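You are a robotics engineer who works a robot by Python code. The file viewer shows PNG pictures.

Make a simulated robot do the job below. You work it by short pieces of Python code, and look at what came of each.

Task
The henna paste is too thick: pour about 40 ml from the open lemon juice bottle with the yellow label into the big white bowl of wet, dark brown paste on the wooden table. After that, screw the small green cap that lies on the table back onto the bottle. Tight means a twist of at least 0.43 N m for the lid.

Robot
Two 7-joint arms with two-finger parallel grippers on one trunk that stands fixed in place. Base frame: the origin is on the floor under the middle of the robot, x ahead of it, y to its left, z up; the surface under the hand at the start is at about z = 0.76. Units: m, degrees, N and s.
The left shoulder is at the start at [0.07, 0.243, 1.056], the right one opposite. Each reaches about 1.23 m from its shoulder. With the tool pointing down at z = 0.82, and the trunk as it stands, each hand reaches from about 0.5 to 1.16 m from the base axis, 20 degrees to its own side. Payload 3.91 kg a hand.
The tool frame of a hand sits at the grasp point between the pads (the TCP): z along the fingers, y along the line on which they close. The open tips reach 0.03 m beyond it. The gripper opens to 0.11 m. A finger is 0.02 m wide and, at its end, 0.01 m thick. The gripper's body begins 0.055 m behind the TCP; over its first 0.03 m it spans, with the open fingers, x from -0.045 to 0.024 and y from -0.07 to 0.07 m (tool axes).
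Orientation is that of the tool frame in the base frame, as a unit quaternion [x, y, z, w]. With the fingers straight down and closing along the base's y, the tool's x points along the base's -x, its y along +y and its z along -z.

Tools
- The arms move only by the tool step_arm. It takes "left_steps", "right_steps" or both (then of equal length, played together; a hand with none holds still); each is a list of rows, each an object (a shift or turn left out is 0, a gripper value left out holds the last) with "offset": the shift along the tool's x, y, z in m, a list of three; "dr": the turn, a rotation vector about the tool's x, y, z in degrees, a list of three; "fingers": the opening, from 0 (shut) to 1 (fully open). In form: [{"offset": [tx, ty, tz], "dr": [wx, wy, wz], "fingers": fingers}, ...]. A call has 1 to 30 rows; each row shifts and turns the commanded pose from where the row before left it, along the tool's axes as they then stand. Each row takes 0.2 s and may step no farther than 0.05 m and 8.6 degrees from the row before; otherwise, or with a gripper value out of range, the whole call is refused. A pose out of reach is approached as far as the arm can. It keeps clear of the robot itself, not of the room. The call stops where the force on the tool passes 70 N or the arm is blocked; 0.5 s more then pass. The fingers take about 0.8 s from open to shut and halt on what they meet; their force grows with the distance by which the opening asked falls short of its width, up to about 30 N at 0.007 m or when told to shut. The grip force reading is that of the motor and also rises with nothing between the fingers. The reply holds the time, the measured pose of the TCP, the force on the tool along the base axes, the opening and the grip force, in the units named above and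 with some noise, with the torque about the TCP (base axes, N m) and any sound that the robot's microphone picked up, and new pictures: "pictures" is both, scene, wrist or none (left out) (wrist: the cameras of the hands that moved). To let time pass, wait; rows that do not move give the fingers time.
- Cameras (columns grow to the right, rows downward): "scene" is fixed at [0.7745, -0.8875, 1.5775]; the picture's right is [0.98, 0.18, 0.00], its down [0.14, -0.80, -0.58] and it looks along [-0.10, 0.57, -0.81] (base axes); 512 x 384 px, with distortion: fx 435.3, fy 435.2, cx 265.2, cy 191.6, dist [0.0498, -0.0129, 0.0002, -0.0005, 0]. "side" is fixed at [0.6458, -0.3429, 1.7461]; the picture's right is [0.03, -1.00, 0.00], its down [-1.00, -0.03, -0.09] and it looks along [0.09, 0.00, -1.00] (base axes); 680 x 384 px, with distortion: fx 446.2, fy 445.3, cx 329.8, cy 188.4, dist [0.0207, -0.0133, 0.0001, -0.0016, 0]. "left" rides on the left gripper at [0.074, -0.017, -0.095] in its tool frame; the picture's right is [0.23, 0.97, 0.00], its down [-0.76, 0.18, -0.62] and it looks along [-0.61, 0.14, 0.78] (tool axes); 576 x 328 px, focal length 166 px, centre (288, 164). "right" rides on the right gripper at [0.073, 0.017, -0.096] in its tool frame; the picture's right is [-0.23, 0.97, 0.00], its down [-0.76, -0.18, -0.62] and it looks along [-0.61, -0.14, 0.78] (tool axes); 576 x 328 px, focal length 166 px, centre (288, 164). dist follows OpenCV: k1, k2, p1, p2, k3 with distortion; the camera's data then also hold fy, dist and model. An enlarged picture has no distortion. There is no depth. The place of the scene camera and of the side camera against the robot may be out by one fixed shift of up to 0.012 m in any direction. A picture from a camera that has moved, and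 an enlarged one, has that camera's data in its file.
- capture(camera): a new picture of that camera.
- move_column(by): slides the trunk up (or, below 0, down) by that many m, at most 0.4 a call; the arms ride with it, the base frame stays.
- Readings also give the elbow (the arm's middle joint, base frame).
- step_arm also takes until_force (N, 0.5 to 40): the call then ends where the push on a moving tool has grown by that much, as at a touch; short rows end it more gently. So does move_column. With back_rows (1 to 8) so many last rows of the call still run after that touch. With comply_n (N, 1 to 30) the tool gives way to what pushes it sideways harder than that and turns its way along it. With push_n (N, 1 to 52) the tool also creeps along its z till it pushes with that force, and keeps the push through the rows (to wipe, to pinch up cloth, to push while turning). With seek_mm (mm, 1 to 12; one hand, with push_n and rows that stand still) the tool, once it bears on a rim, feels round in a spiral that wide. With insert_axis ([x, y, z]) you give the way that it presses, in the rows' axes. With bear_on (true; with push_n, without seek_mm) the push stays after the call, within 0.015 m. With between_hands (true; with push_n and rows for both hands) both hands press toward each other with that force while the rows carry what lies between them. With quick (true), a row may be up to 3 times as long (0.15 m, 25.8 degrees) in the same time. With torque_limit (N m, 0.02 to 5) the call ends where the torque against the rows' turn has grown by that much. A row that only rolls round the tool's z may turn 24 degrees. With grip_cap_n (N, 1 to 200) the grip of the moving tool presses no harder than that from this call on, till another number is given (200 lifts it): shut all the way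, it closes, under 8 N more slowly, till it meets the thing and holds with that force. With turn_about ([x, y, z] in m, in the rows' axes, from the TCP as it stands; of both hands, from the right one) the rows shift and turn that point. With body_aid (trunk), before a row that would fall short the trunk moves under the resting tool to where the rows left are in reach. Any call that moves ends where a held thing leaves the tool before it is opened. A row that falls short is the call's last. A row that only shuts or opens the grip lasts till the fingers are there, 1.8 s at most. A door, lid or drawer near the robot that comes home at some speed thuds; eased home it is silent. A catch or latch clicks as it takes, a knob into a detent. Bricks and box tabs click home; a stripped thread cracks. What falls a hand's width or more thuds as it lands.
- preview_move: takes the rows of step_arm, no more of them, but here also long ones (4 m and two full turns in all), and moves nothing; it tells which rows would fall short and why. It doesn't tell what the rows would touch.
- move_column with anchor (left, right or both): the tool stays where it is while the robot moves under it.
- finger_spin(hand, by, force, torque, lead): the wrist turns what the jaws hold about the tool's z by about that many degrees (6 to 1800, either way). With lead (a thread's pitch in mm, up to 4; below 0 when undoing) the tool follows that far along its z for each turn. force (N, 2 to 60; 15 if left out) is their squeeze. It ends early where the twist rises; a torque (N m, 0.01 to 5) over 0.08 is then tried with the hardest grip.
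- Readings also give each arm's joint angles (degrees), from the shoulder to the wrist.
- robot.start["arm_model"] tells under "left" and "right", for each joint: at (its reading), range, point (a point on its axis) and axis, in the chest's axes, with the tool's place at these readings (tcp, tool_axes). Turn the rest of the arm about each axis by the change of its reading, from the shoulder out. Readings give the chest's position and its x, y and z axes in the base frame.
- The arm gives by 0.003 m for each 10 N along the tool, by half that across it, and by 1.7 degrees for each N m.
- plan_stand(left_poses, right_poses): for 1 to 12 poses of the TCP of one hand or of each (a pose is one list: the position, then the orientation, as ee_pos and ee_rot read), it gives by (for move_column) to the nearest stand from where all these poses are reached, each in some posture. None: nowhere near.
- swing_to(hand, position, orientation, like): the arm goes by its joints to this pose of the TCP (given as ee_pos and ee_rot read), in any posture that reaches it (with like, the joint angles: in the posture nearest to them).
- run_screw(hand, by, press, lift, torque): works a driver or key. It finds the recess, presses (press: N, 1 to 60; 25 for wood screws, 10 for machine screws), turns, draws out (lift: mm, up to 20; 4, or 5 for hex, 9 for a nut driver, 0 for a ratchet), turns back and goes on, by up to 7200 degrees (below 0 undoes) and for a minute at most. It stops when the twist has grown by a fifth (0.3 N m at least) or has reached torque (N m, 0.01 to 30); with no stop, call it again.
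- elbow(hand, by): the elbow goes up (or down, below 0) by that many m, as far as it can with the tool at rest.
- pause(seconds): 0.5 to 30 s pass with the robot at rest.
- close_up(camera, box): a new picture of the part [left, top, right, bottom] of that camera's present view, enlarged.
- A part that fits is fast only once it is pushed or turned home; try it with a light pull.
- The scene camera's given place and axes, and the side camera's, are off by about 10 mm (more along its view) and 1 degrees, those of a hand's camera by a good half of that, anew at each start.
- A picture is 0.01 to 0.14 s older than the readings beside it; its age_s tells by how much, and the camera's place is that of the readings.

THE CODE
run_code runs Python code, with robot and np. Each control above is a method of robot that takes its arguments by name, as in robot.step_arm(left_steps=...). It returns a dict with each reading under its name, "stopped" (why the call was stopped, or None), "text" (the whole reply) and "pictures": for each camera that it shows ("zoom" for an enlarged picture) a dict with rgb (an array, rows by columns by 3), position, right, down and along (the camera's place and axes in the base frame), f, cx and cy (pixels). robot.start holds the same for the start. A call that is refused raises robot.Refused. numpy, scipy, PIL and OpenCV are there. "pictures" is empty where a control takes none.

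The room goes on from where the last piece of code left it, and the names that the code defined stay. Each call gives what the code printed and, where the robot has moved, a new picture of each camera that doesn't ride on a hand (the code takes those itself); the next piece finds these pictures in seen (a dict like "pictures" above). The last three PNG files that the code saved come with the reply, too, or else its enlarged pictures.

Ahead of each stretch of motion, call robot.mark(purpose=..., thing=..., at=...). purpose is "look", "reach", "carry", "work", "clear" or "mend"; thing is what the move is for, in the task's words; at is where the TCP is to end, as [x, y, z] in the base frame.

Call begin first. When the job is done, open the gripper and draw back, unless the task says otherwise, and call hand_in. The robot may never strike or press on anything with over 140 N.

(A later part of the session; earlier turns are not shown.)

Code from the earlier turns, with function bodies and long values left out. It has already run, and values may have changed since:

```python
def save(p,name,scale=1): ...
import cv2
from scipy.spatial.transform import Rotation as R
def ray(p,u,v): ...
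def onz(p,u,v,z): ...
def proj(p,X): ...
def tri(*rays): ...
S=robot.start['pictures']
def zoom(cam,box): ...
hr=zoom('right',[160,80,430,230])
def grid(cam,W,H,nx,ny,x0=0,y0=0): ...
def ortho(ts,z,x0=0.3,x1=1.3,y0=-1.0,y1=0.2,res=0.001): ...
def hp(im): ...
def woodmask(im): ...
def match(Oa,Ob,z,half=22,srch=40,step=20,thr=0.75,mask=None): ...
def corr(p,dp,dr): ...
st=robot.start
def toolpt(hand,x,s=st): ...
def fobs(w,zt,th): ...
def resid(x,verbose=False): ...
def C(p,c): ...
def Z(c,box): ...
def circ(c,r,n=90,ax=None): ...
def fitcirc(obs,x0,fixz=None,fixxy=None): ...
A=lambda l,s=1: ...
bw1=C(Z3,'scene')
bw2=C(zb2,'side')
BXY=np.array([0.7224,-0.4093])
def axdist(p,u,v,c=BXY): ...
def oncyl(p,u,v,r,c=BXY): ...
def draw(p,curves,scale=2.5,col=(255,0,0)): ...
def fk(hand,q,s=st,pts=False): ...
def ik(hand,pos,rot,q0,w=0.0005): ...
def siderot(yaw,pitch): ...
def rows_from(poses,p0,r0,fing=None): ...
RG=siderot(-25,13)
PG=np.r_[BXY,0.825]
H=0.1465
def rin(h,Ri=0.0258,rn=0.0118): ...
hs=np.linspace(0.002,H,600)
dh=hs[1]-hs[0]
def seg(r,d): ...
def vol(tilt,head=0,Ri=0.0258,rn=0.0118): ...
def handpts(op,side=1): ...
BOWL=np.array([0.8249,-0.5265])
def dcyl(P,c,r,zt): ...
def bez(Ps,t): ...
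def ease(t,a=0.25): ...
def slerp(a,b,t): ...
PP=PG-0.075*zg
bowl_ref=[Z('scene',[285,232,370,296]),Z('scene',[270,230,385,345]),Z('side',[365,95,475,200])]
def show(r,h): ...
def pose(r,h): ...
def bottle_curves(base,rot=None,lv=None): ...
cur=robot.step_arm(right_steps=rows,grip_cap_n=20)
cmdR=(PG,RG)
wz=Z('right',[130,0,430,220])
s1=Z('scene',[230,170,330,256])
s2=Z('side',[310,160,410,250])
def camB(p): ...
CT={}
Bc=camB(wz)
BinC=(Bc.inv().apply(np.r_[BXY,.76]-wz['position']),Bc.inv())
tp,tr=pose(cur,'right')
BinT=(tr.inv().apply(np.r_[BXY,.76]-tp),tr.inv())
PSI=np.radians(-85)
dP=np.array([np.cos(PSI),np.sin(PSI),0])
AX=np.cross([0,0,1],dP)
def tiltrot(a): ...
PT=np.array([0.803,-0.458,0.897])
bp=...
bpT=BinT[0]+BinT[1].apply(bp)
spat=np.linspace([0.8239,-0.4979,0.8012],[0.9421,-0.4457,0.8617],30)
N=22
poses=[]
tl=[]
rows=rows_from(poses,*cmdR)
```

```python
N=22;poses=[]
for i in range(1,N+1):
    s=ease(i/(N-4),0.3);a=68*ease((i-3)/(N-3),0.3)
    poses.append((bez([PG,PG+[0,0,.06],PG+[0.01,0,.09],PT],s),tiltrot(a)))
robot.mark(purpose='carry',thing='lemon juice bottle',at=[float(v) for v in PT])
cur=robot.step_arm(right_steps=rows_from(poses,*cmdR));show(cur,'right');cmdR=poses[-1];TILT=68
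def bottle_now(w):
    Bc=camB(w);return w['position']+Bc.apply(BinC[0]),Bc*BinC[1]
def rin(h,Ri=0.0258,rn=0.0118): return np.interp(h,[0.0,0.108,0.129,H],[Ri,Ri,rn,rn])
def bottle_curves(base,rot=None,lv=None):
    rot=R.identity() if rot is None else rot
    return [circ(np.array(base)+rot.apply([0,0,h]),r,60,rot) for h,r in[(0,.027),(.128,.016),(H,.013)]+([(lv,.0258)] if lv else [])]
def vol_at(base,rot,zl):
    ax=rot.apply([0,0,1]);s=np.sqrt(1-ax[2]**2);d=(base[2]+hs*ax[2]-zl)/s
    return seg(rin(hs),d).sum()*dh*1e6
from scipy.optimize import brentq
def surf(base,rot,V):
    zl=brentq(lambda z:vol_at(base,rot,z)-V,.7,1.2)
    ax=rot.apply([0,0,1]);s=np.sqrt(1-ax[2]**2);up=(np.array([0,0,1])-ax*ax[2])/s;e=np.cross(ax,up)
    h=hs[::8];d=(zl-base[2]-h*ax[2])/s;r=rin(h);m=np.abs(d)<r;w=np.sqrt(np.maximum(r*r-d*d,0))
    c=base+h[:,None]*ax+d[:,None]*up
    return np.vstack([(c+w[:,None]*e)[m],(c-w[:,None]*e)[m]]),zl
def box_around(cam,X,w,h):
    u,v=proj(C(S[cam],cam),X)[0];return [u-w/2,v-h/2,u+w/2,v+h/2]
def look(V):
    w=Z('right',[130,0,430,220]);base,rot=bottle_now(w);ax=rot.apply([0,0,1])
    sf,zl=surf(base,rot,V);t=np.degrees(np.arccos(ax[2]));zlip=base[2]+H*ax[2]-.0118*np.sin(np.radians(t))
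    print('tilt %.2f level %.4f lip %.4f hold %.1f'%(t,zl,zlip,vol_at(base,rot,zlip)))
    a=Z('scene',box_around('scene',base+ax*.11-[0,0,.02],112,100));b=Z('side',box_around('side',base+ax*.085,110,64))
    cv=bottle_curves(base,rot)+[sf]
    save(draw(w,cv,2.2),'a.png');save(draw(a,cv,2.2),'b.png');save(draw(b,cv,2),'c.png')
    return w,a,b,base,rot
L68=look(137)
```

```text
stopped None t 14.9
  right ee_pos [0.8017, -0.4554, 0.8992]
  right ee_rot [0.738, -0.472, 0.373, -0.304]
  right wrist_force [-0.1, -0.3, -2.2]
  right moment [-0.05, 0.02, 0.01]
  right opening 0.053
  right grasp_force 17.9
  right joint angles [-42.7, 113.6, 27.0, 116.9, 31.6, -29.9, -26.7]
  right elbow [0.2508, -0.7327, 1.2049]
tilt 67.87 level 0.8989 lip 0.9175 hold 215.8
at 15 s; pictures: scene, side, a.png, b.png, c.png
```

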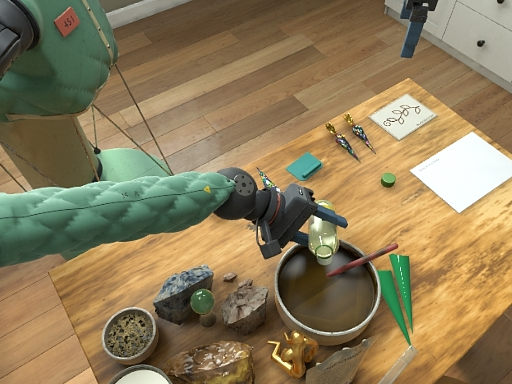

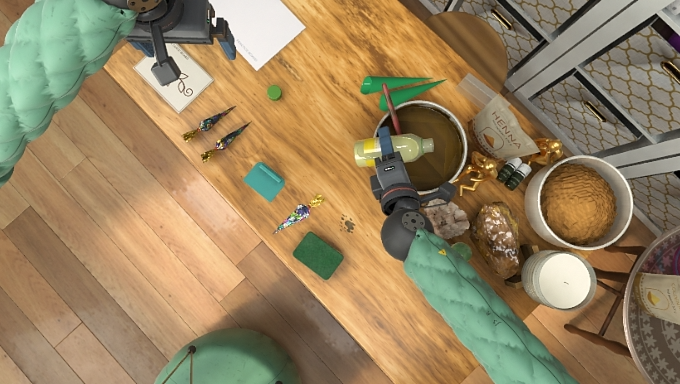

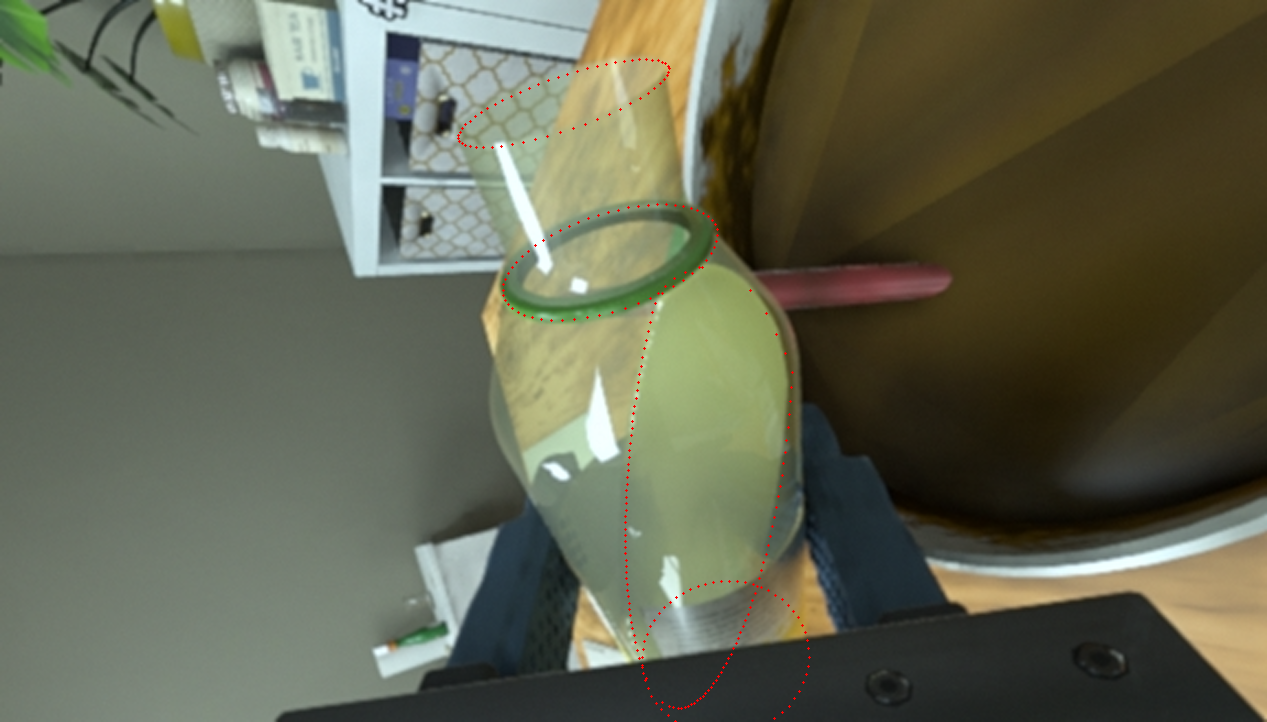

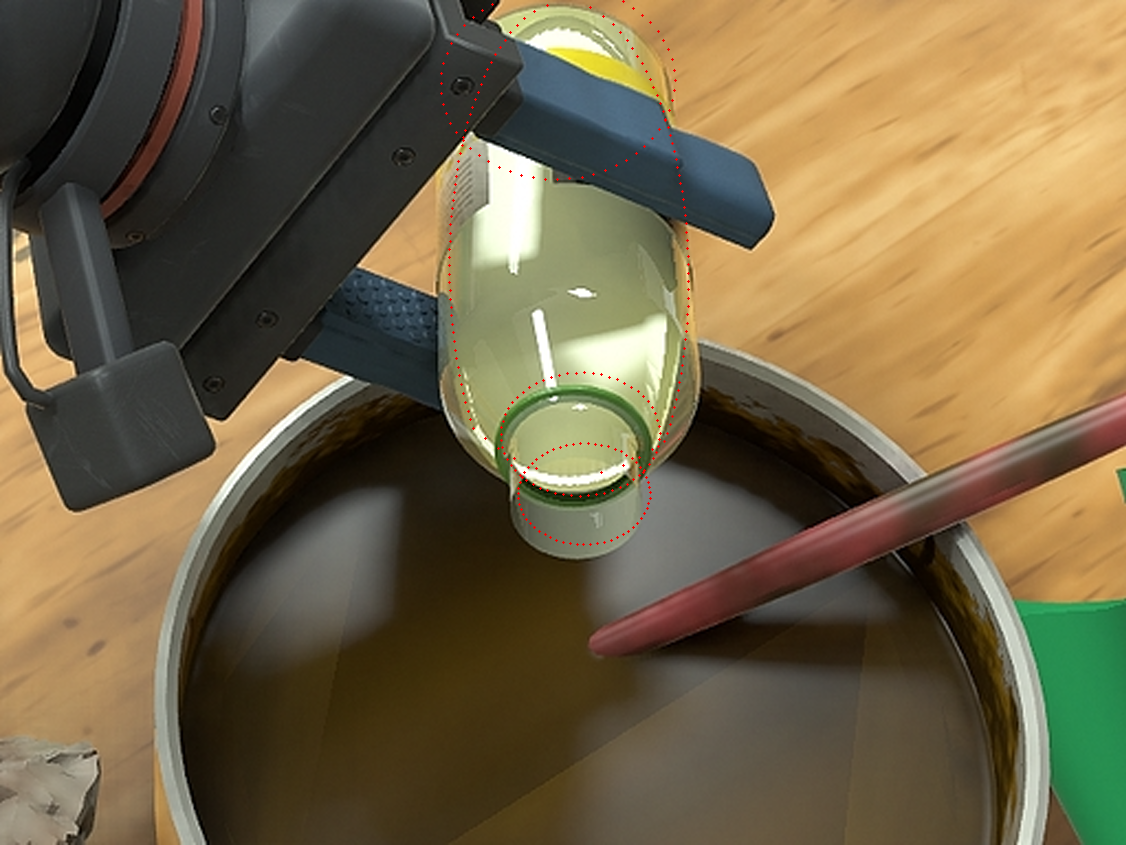

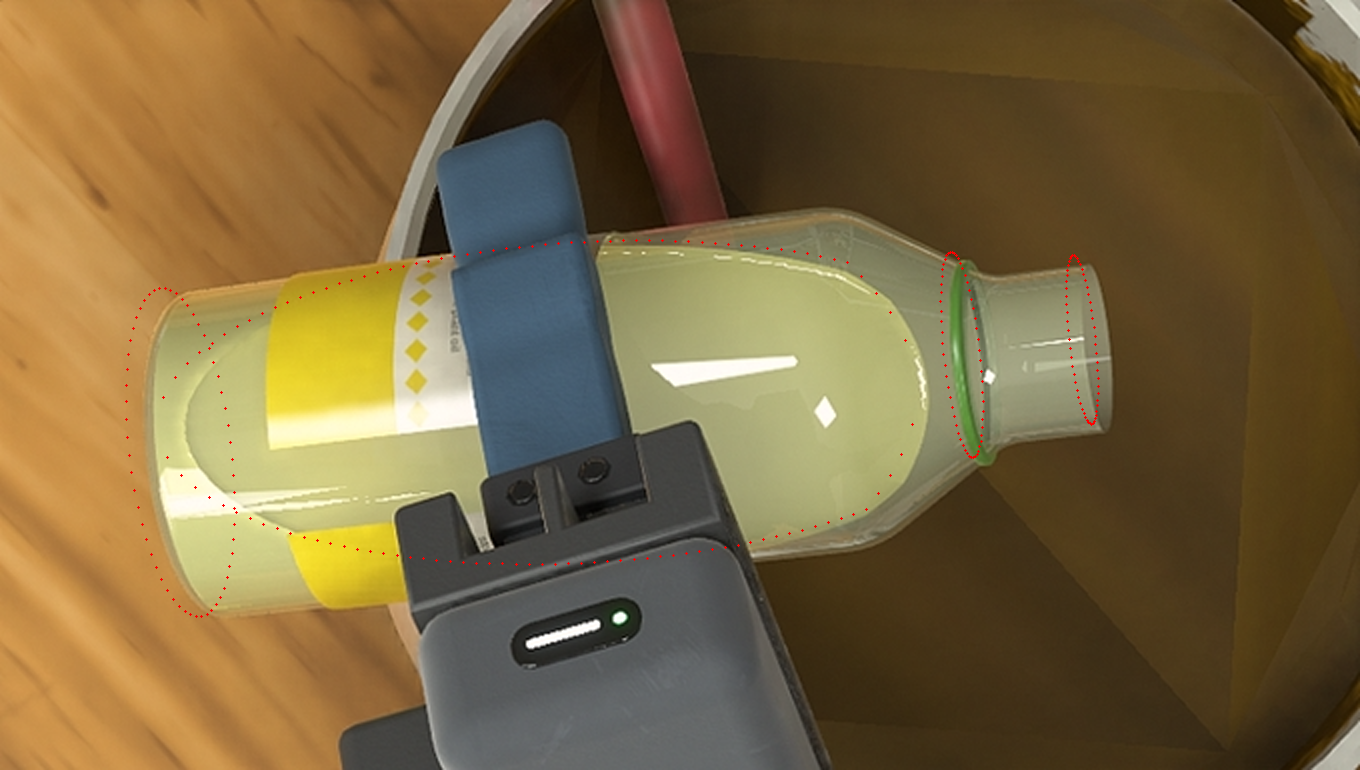

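```python
print([(t,round(vol(t))) for t in range(78,90,1)])
def tilt_to(a1,n,hold=0,pics=None):
    global cur,cmdR,TILT
    poses=[(PT,tiltrot(TILT+(a1-TILT)*ease(i/n,0.35))) for i in range(1,n+1)]
    kw={'pictures':pics} if pics else {}
    cur=robot.step_arm(right_steps=rows_from(poses,*cmdR)+[{}]*hold,**kw);cmdR=poses[-1];TILT=a1;show(cur,'right')
robot.mark(purpose='work',thing='lemon juice bottle',at=[float(v) for v in PT])
tilt_to(81,12)
L81=look(136)
```

```text
[(78, 159), (79, 150), (80, 141), (81, 132), (82, 123), (83, 114), (84, 105), (85, 96), (86, 87), (87, 78), (88, 69), (89, 61)]
stopped None t 17.7
  right ee_pos [0.803, -0.4561, 0.8982]
  right ee_rot [0.703, -0.514, 0.312, -0.38]
  right wrist_force [-0.1, -0.2, -0.9]
  right moment [-0.04, -0.01, -0.03]
  right opening 0.053
  right grasp_force 17.3
  right joint angles [-43.6, 111.1, 28.4, 115.4, 35.8, -22.0, -22.5]
  right elbow [0.2389, -0.7436, 1.1862]
tilt 80.57 level 0.8997 lip 0.8998 hold 136.3
at 18 s; pictures: scene, side, a.png, b.png, c.png
```

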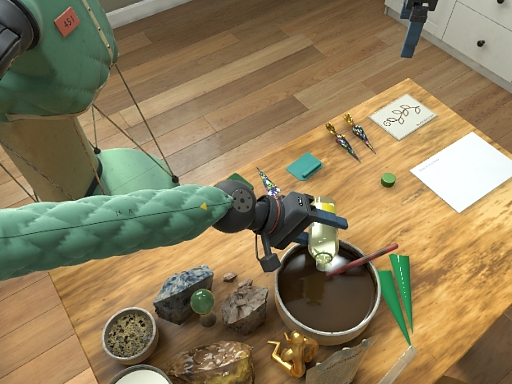

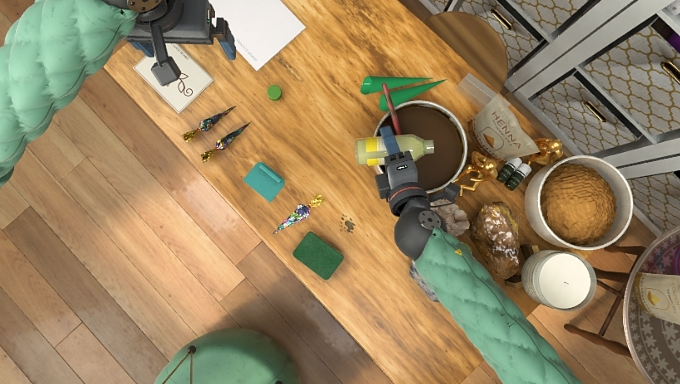

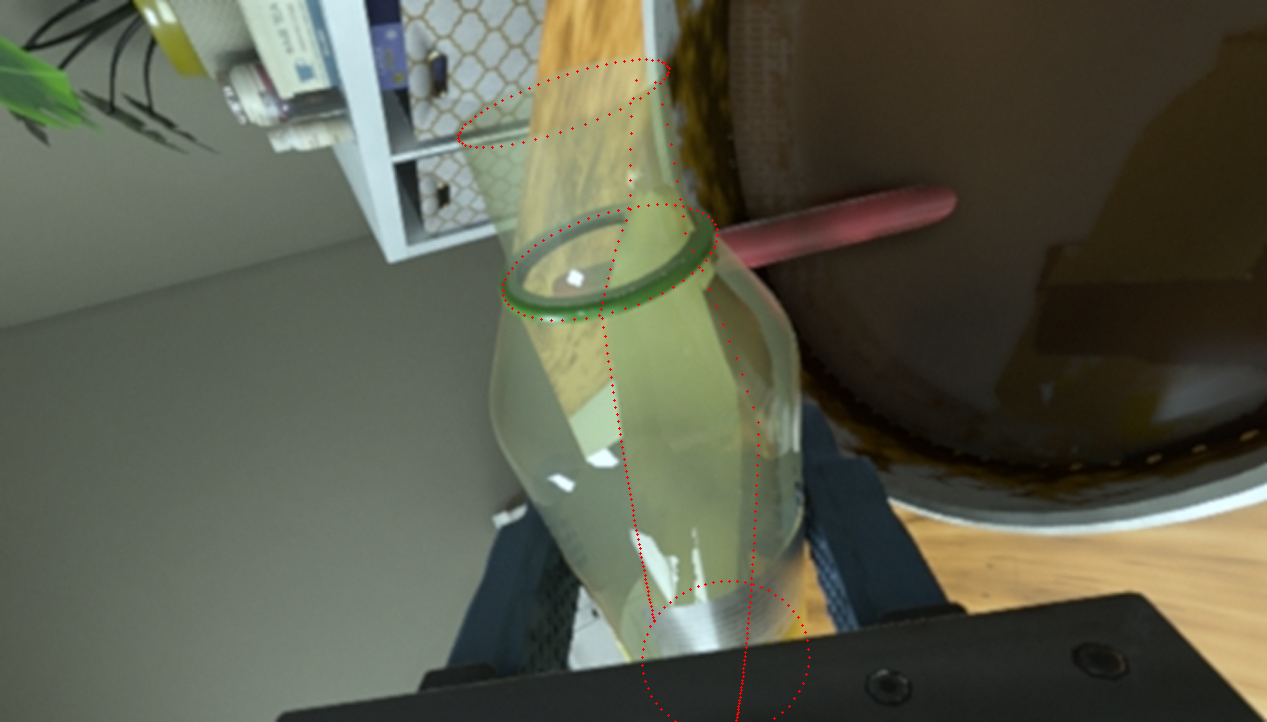

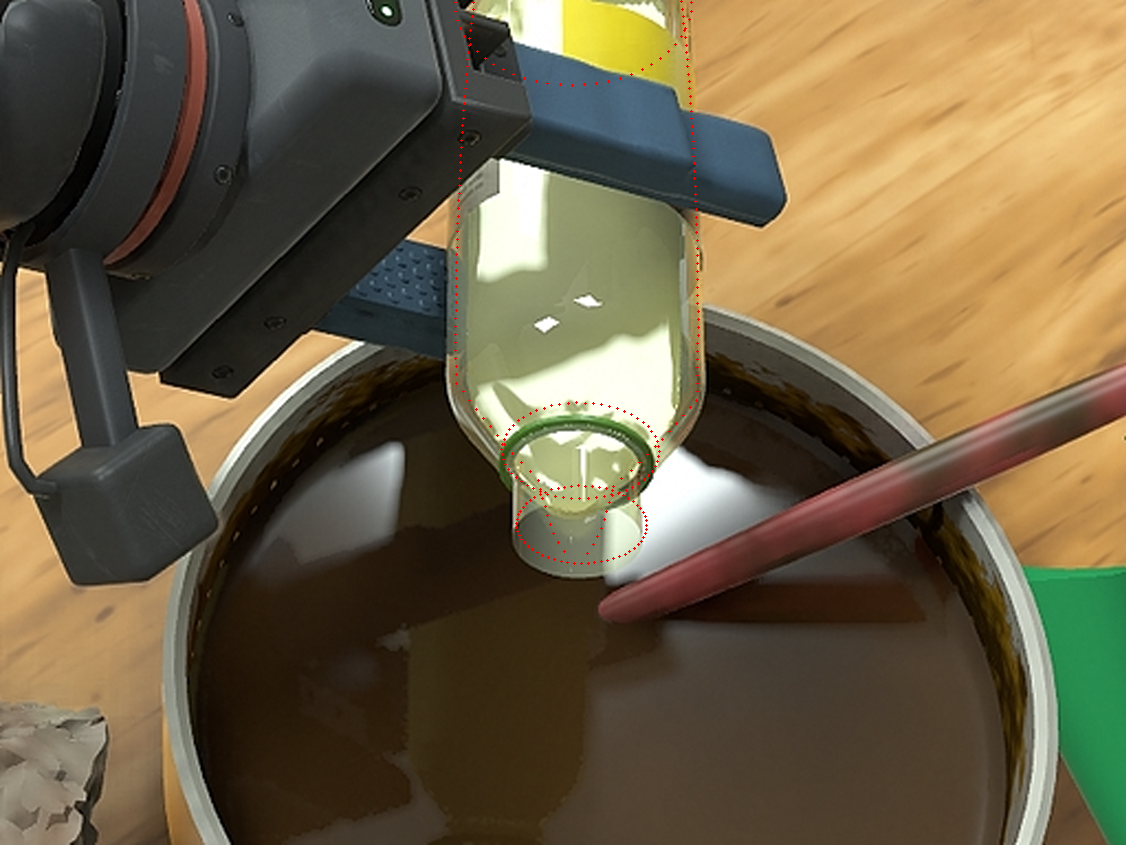

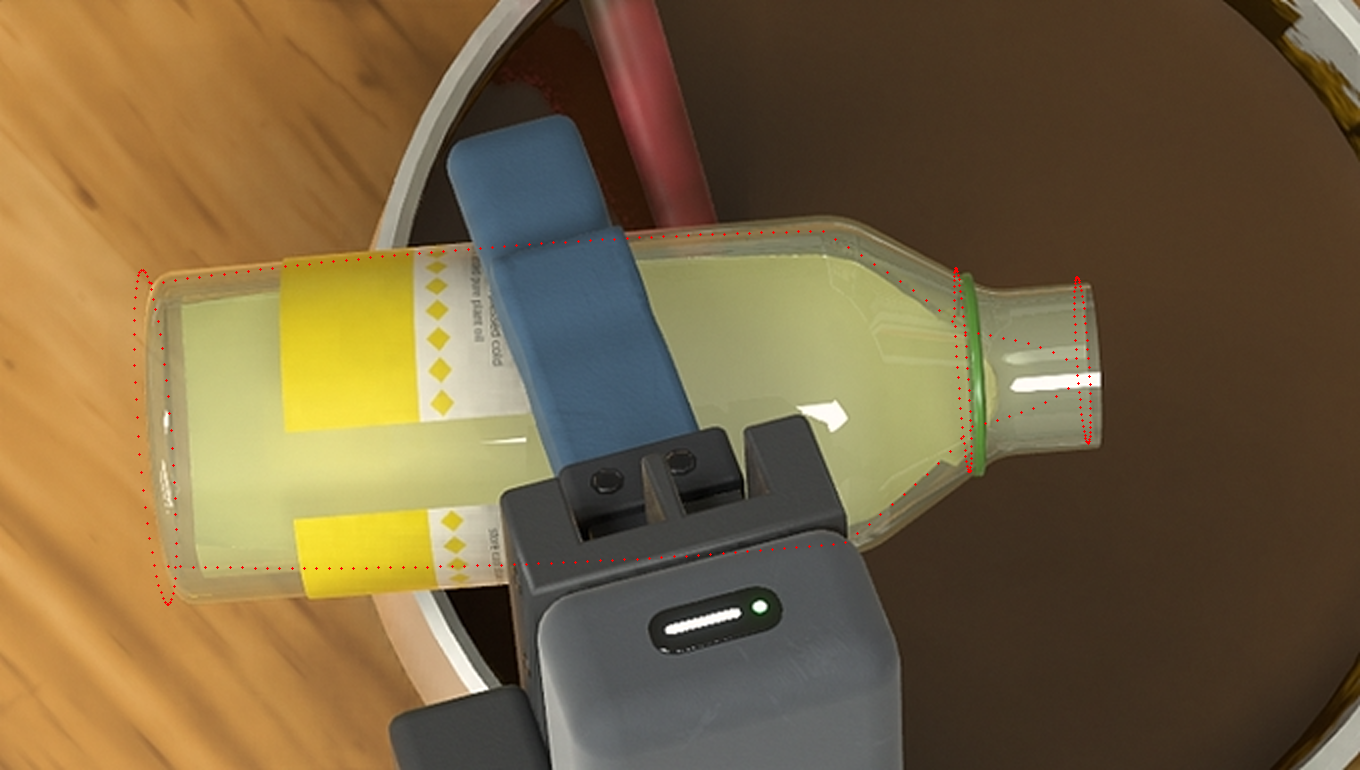

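```python
w,a,b,base,rot=L81;ax=rot.apply([0,0,1])
wf=C(robot.capture(camera='right')['pictures']['right'],'right')
a2=Z('scene',box_around('scene',base+ax*.125,60,50));b2_=Z('side',box_around('side',base+ax*.073,96,54))
save(wf,'a.png',2.2);save(a2,'b.png',2.2);save(b2_,'c.png',2.2)
print(a2['f'],b2_['f'])
```

```text
3352.9 3161.6
at 18 s; pictures: a.png, b.png, c.png
```

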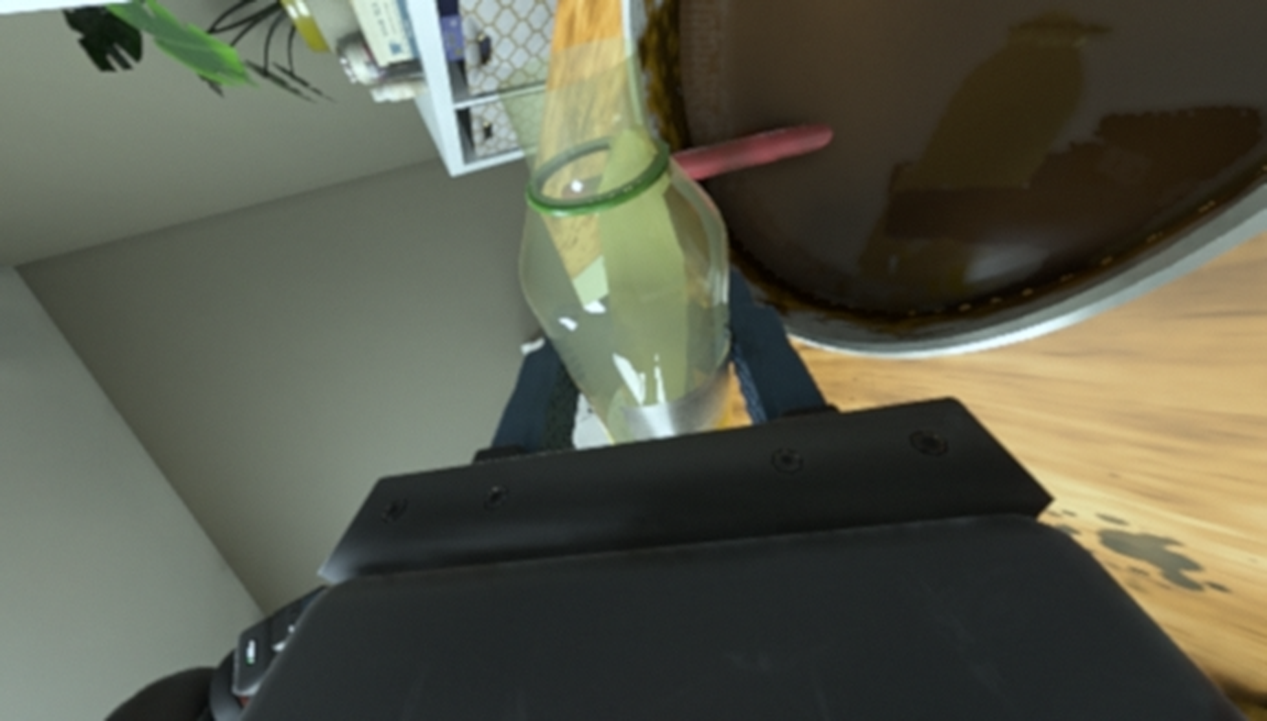

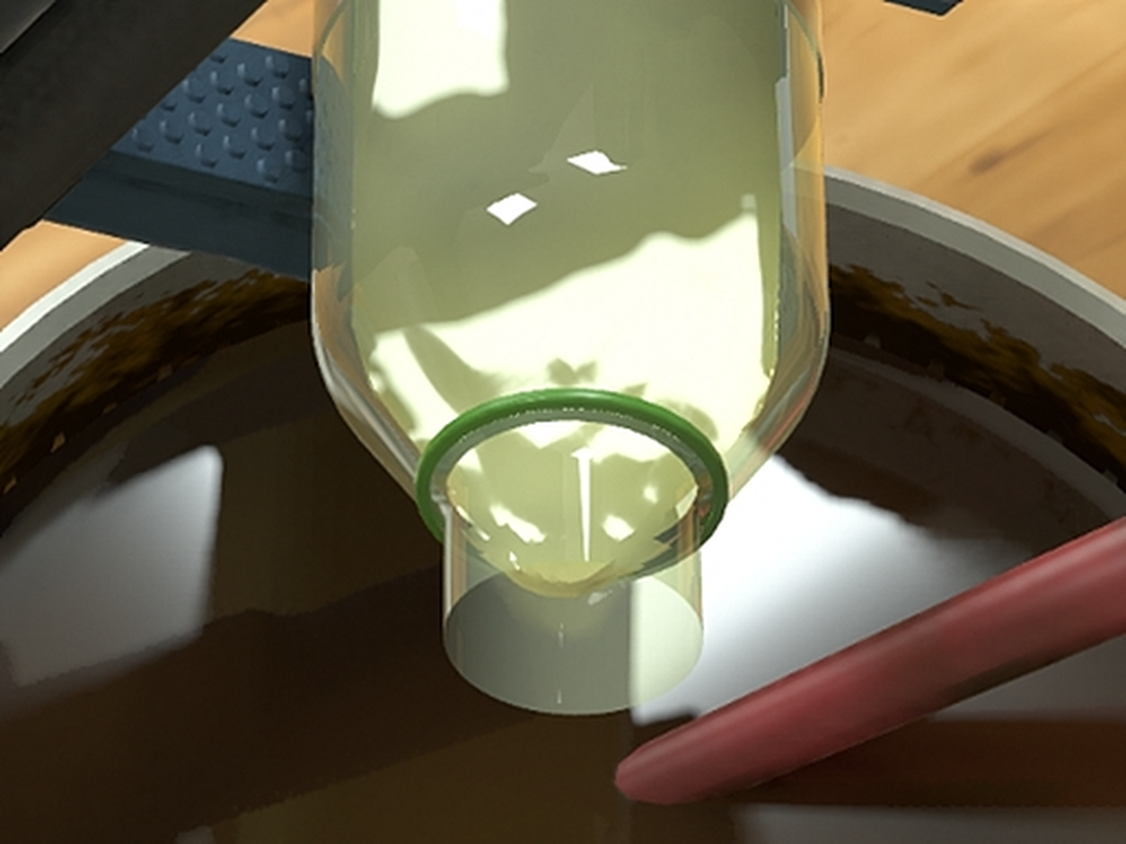

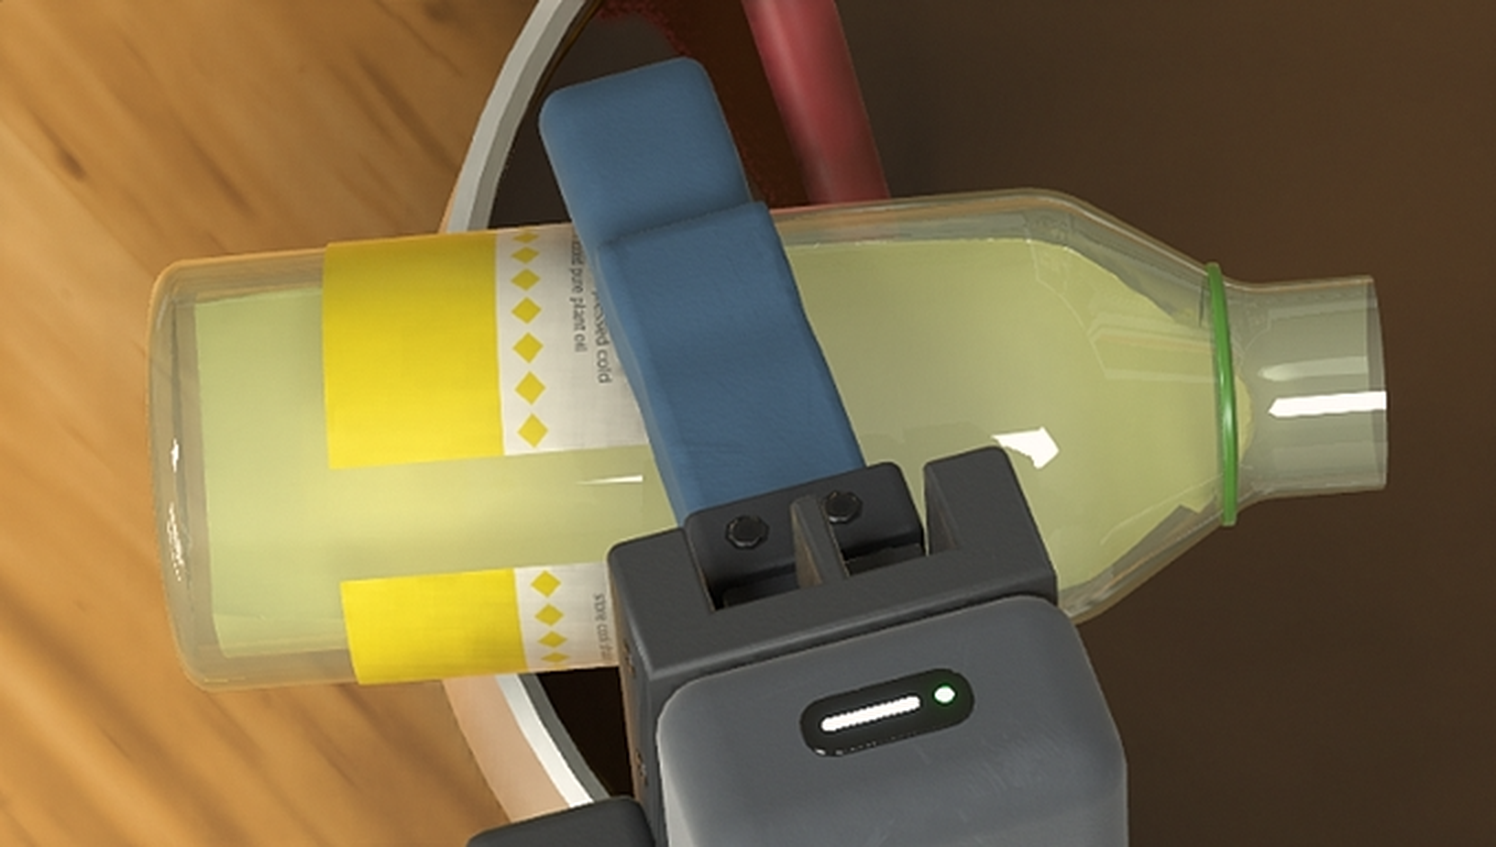

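```python
W0=[]
for s_ in (4,4):
    cur=robot.pause(seconds=s_);W0.append(cur);print(cur['text'])
L81b=look(136)
```

```text
time_s: 22.1
left_ee_pos: [0.9056, -0.1313, 1.1249]
left_ee_rot: [-0.001, 1.0, 0.001, -0.001]
left_wrist_force: [-0.7, -0.1, -0.2]
left_mean force: [0.05, -0.01, 0.01]
left_moment: [-0.02, 0.03, -0.02]
left_opening: 0.1101
left_grasp_force: 0.1
left_joint angles: [94.1, 1.7, -61.9, 59.1, 77.9, -115.8, 55.6]
left_elbow: [0.6082, 0.2247, 1.1123]
right_ee_pos: [0.803, -0.456, 0.8983]
right_ee_rot: [0.703, -0.514, 0.312, -0.38]
right_wrist_force: [0.0, -0.1, -2.5]
right_mean force: [-0.23, -0.04, -1.69]
right_moment: [-0.04, 0.03, -0.04]
right_opening: 0.053
right_grasp_force: 17.8
right_joint angles: [-43.6, 111.1, 28.4, 115.4, 35.8, -22.0, -22.5]
right_elbow: [0.2389, -0.7436, 1.1862]
trunk travel left (down, up): [-0.501, 0.439]
chest position: [0.0105, -0.0054, 1.0563]
chest axes: [[0.9999, 0.0, -0.01], [0.0, 1.0, 0.0048], [0.01, -0.0048, 0.9999]]
time_s: 26.1
left_ee_pos: [0.9056, -0.1313, 1.1249]
left_ee_rot: [-0.001, 1.0, 0.001, -0.001]
left_wrist_force: [0.3, 0.9, 0.3]
left_mean force: [0.09, 0.04, -0.12]
left_moment: [0.0, 0.01, 0.01]
left_opening: 0.1101
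left_grasp_force: 0.0
left_joint angles: [94.1, 1.7, -61.9, 59.1, 77.9, -115.8, 55.6]
left_elbow: [0.6082, 0.2247, 1.1123]
right_ee_pos: [0.803, -0.456, 0.8983]
right_ee_rot: [0.703, -0.514, 0.312, -0.38]
right_wrist_force: [-0.6, -0.1, -1.4]
right_mean force: [0.02, -0.05, -1.56]
right_moment: [-0.01, -0.01, 0.01]
right_opening: 0.053
right_grasp_force: 17.4
right_joint angles: [-43.6, 111.1, 28.4, 115.4, 35.8, -22.0, -22.5]
right_elbow: [0.2389, -0.7436, 1.1862]
trunk travel left (down, up): [-0.501, 0.439]
chest position: [0.0105, -0.0054, 1.0563]
chest axes: [[0.9999, 0.0, -0.01], [0.0, 1.0, 0.0048], [0.01, -0.0048, 0.9999]]
tilt 80.57 level 0.8998 lip 0.8999 hold 136.3
at 26 s; pictures: scene, side, a.png, b.png, c.png
```

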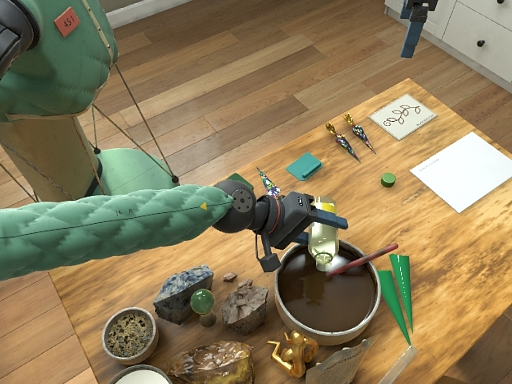

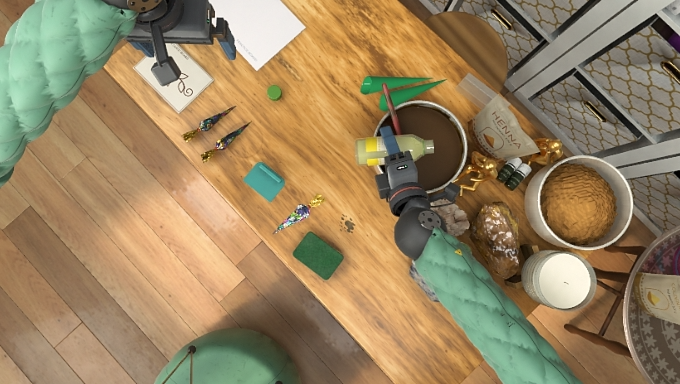

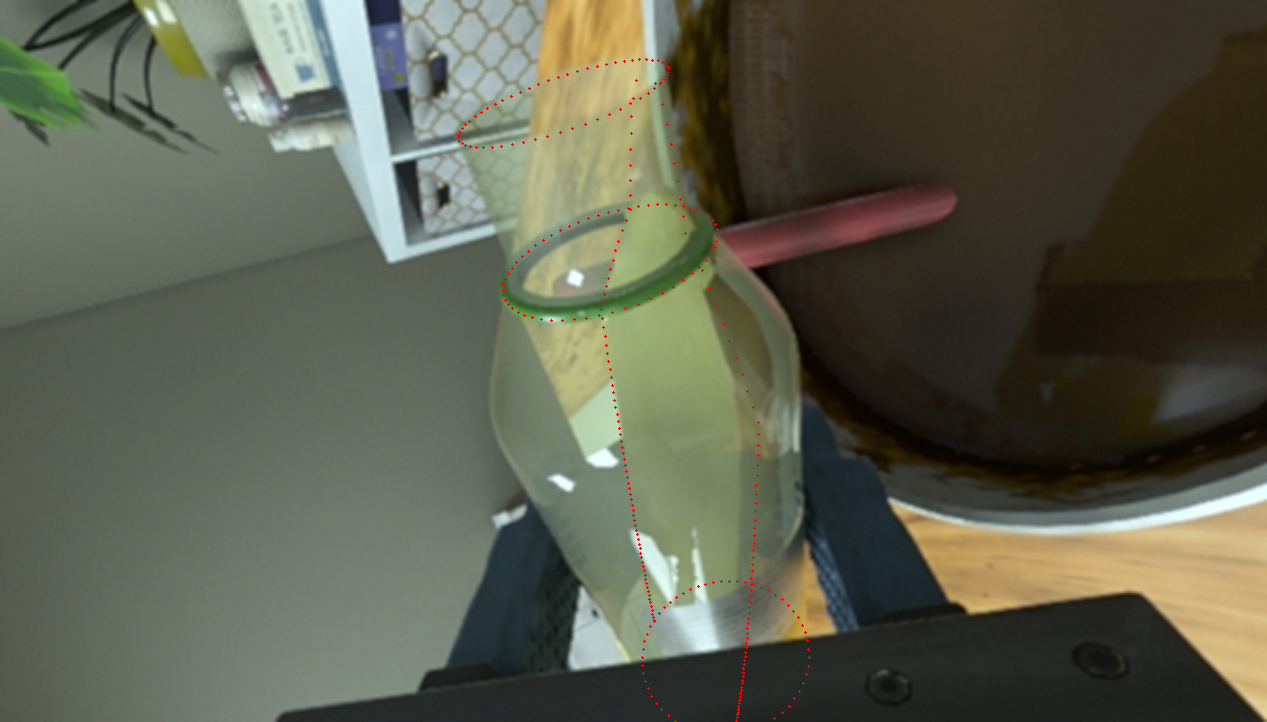

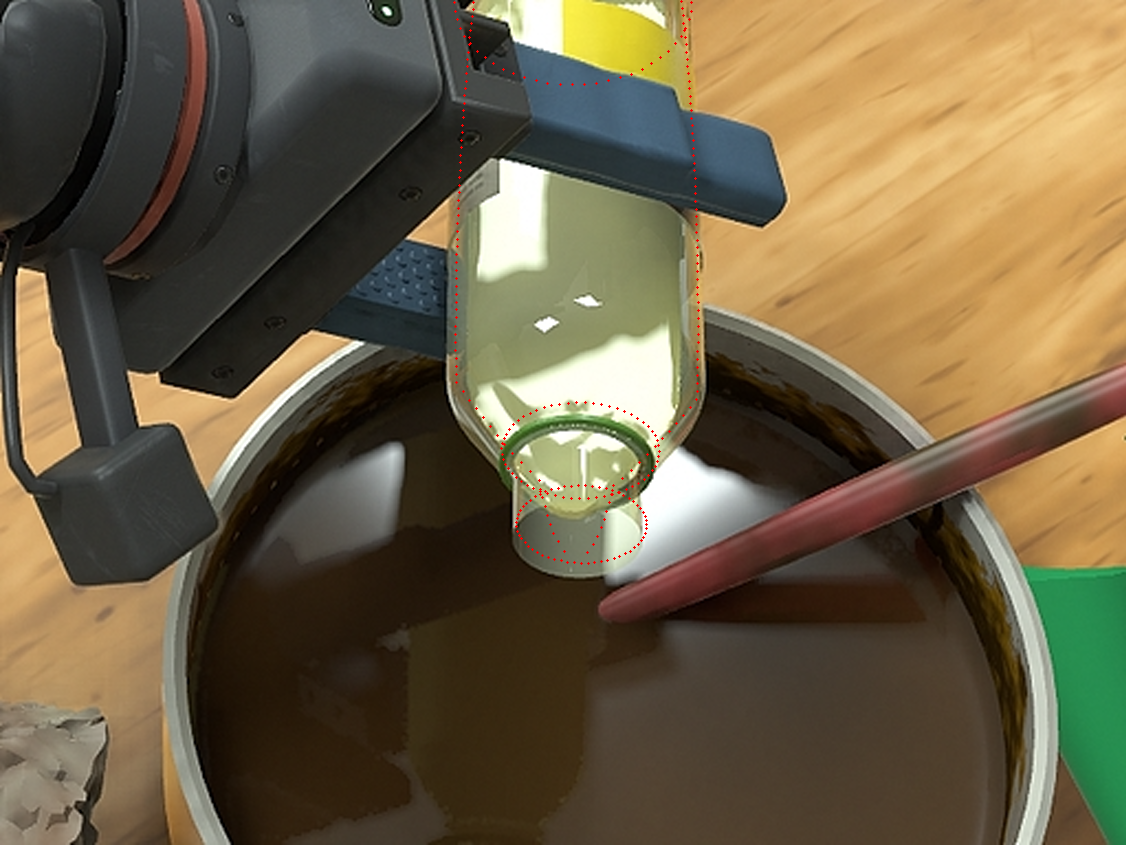

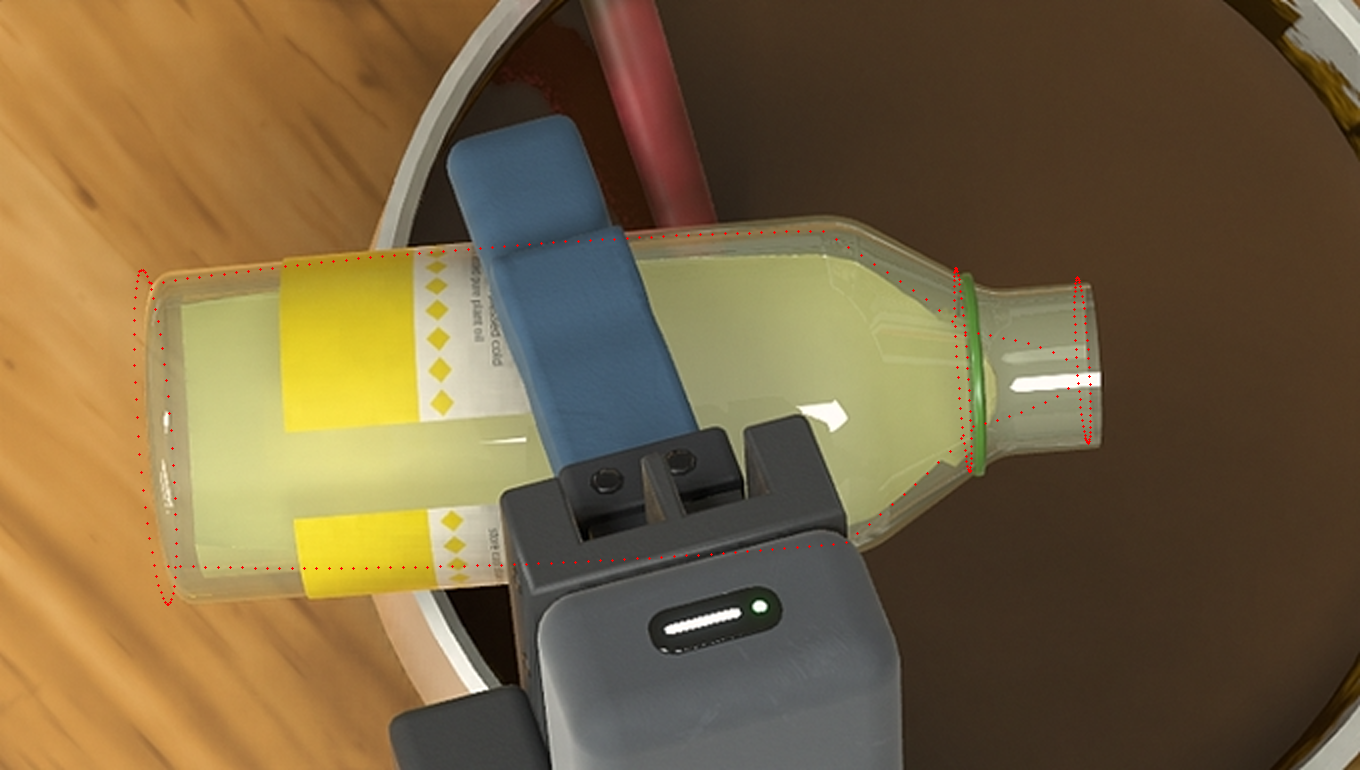

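```python
cur=robot.pause(seconds=30);W0.append(cur);print(cur['right_mean force'],cur['left_mean force'])
SPB=[int(v) for v in box_around('scene',[0.828,-0.496,0.803],32,24)]
sp0=Z('scene',SPB)
def reproj(src,dst):
    h,w=dst['rgb'].shape[:2];u,v=np.meshgrid(np.arange(w)+.5,np.arange(h)+.5)
    k=src['f']/dst['f'];return cv2.remap(src['rgb'],((u-dst['cx'])*k+src['cx']-.5).astype(np.float32),((v-dst['cy'])*k+src['cy']-.5).astype(np.float32),cv2.INTER_CUBIC)
save(np.hstack([reproj(bowl_ref[0],sp0),sp0['rgb']]),'a.png',1.7);print(sp0['f'])
bw_live=[Z('scene',[270,230,385,345]),Z('side',[365,95,475,200])]
save(np.vstack([bowl_ref[2]['rgb'],bw_live[1]['rgb']]),'b.png',1.7)
```

```text
[0.02, 0.0, -1.72] [-0.02, 0.0, 0.0]
6817.6
at 56 s; pictures: scene, side, a.png, b.png
```

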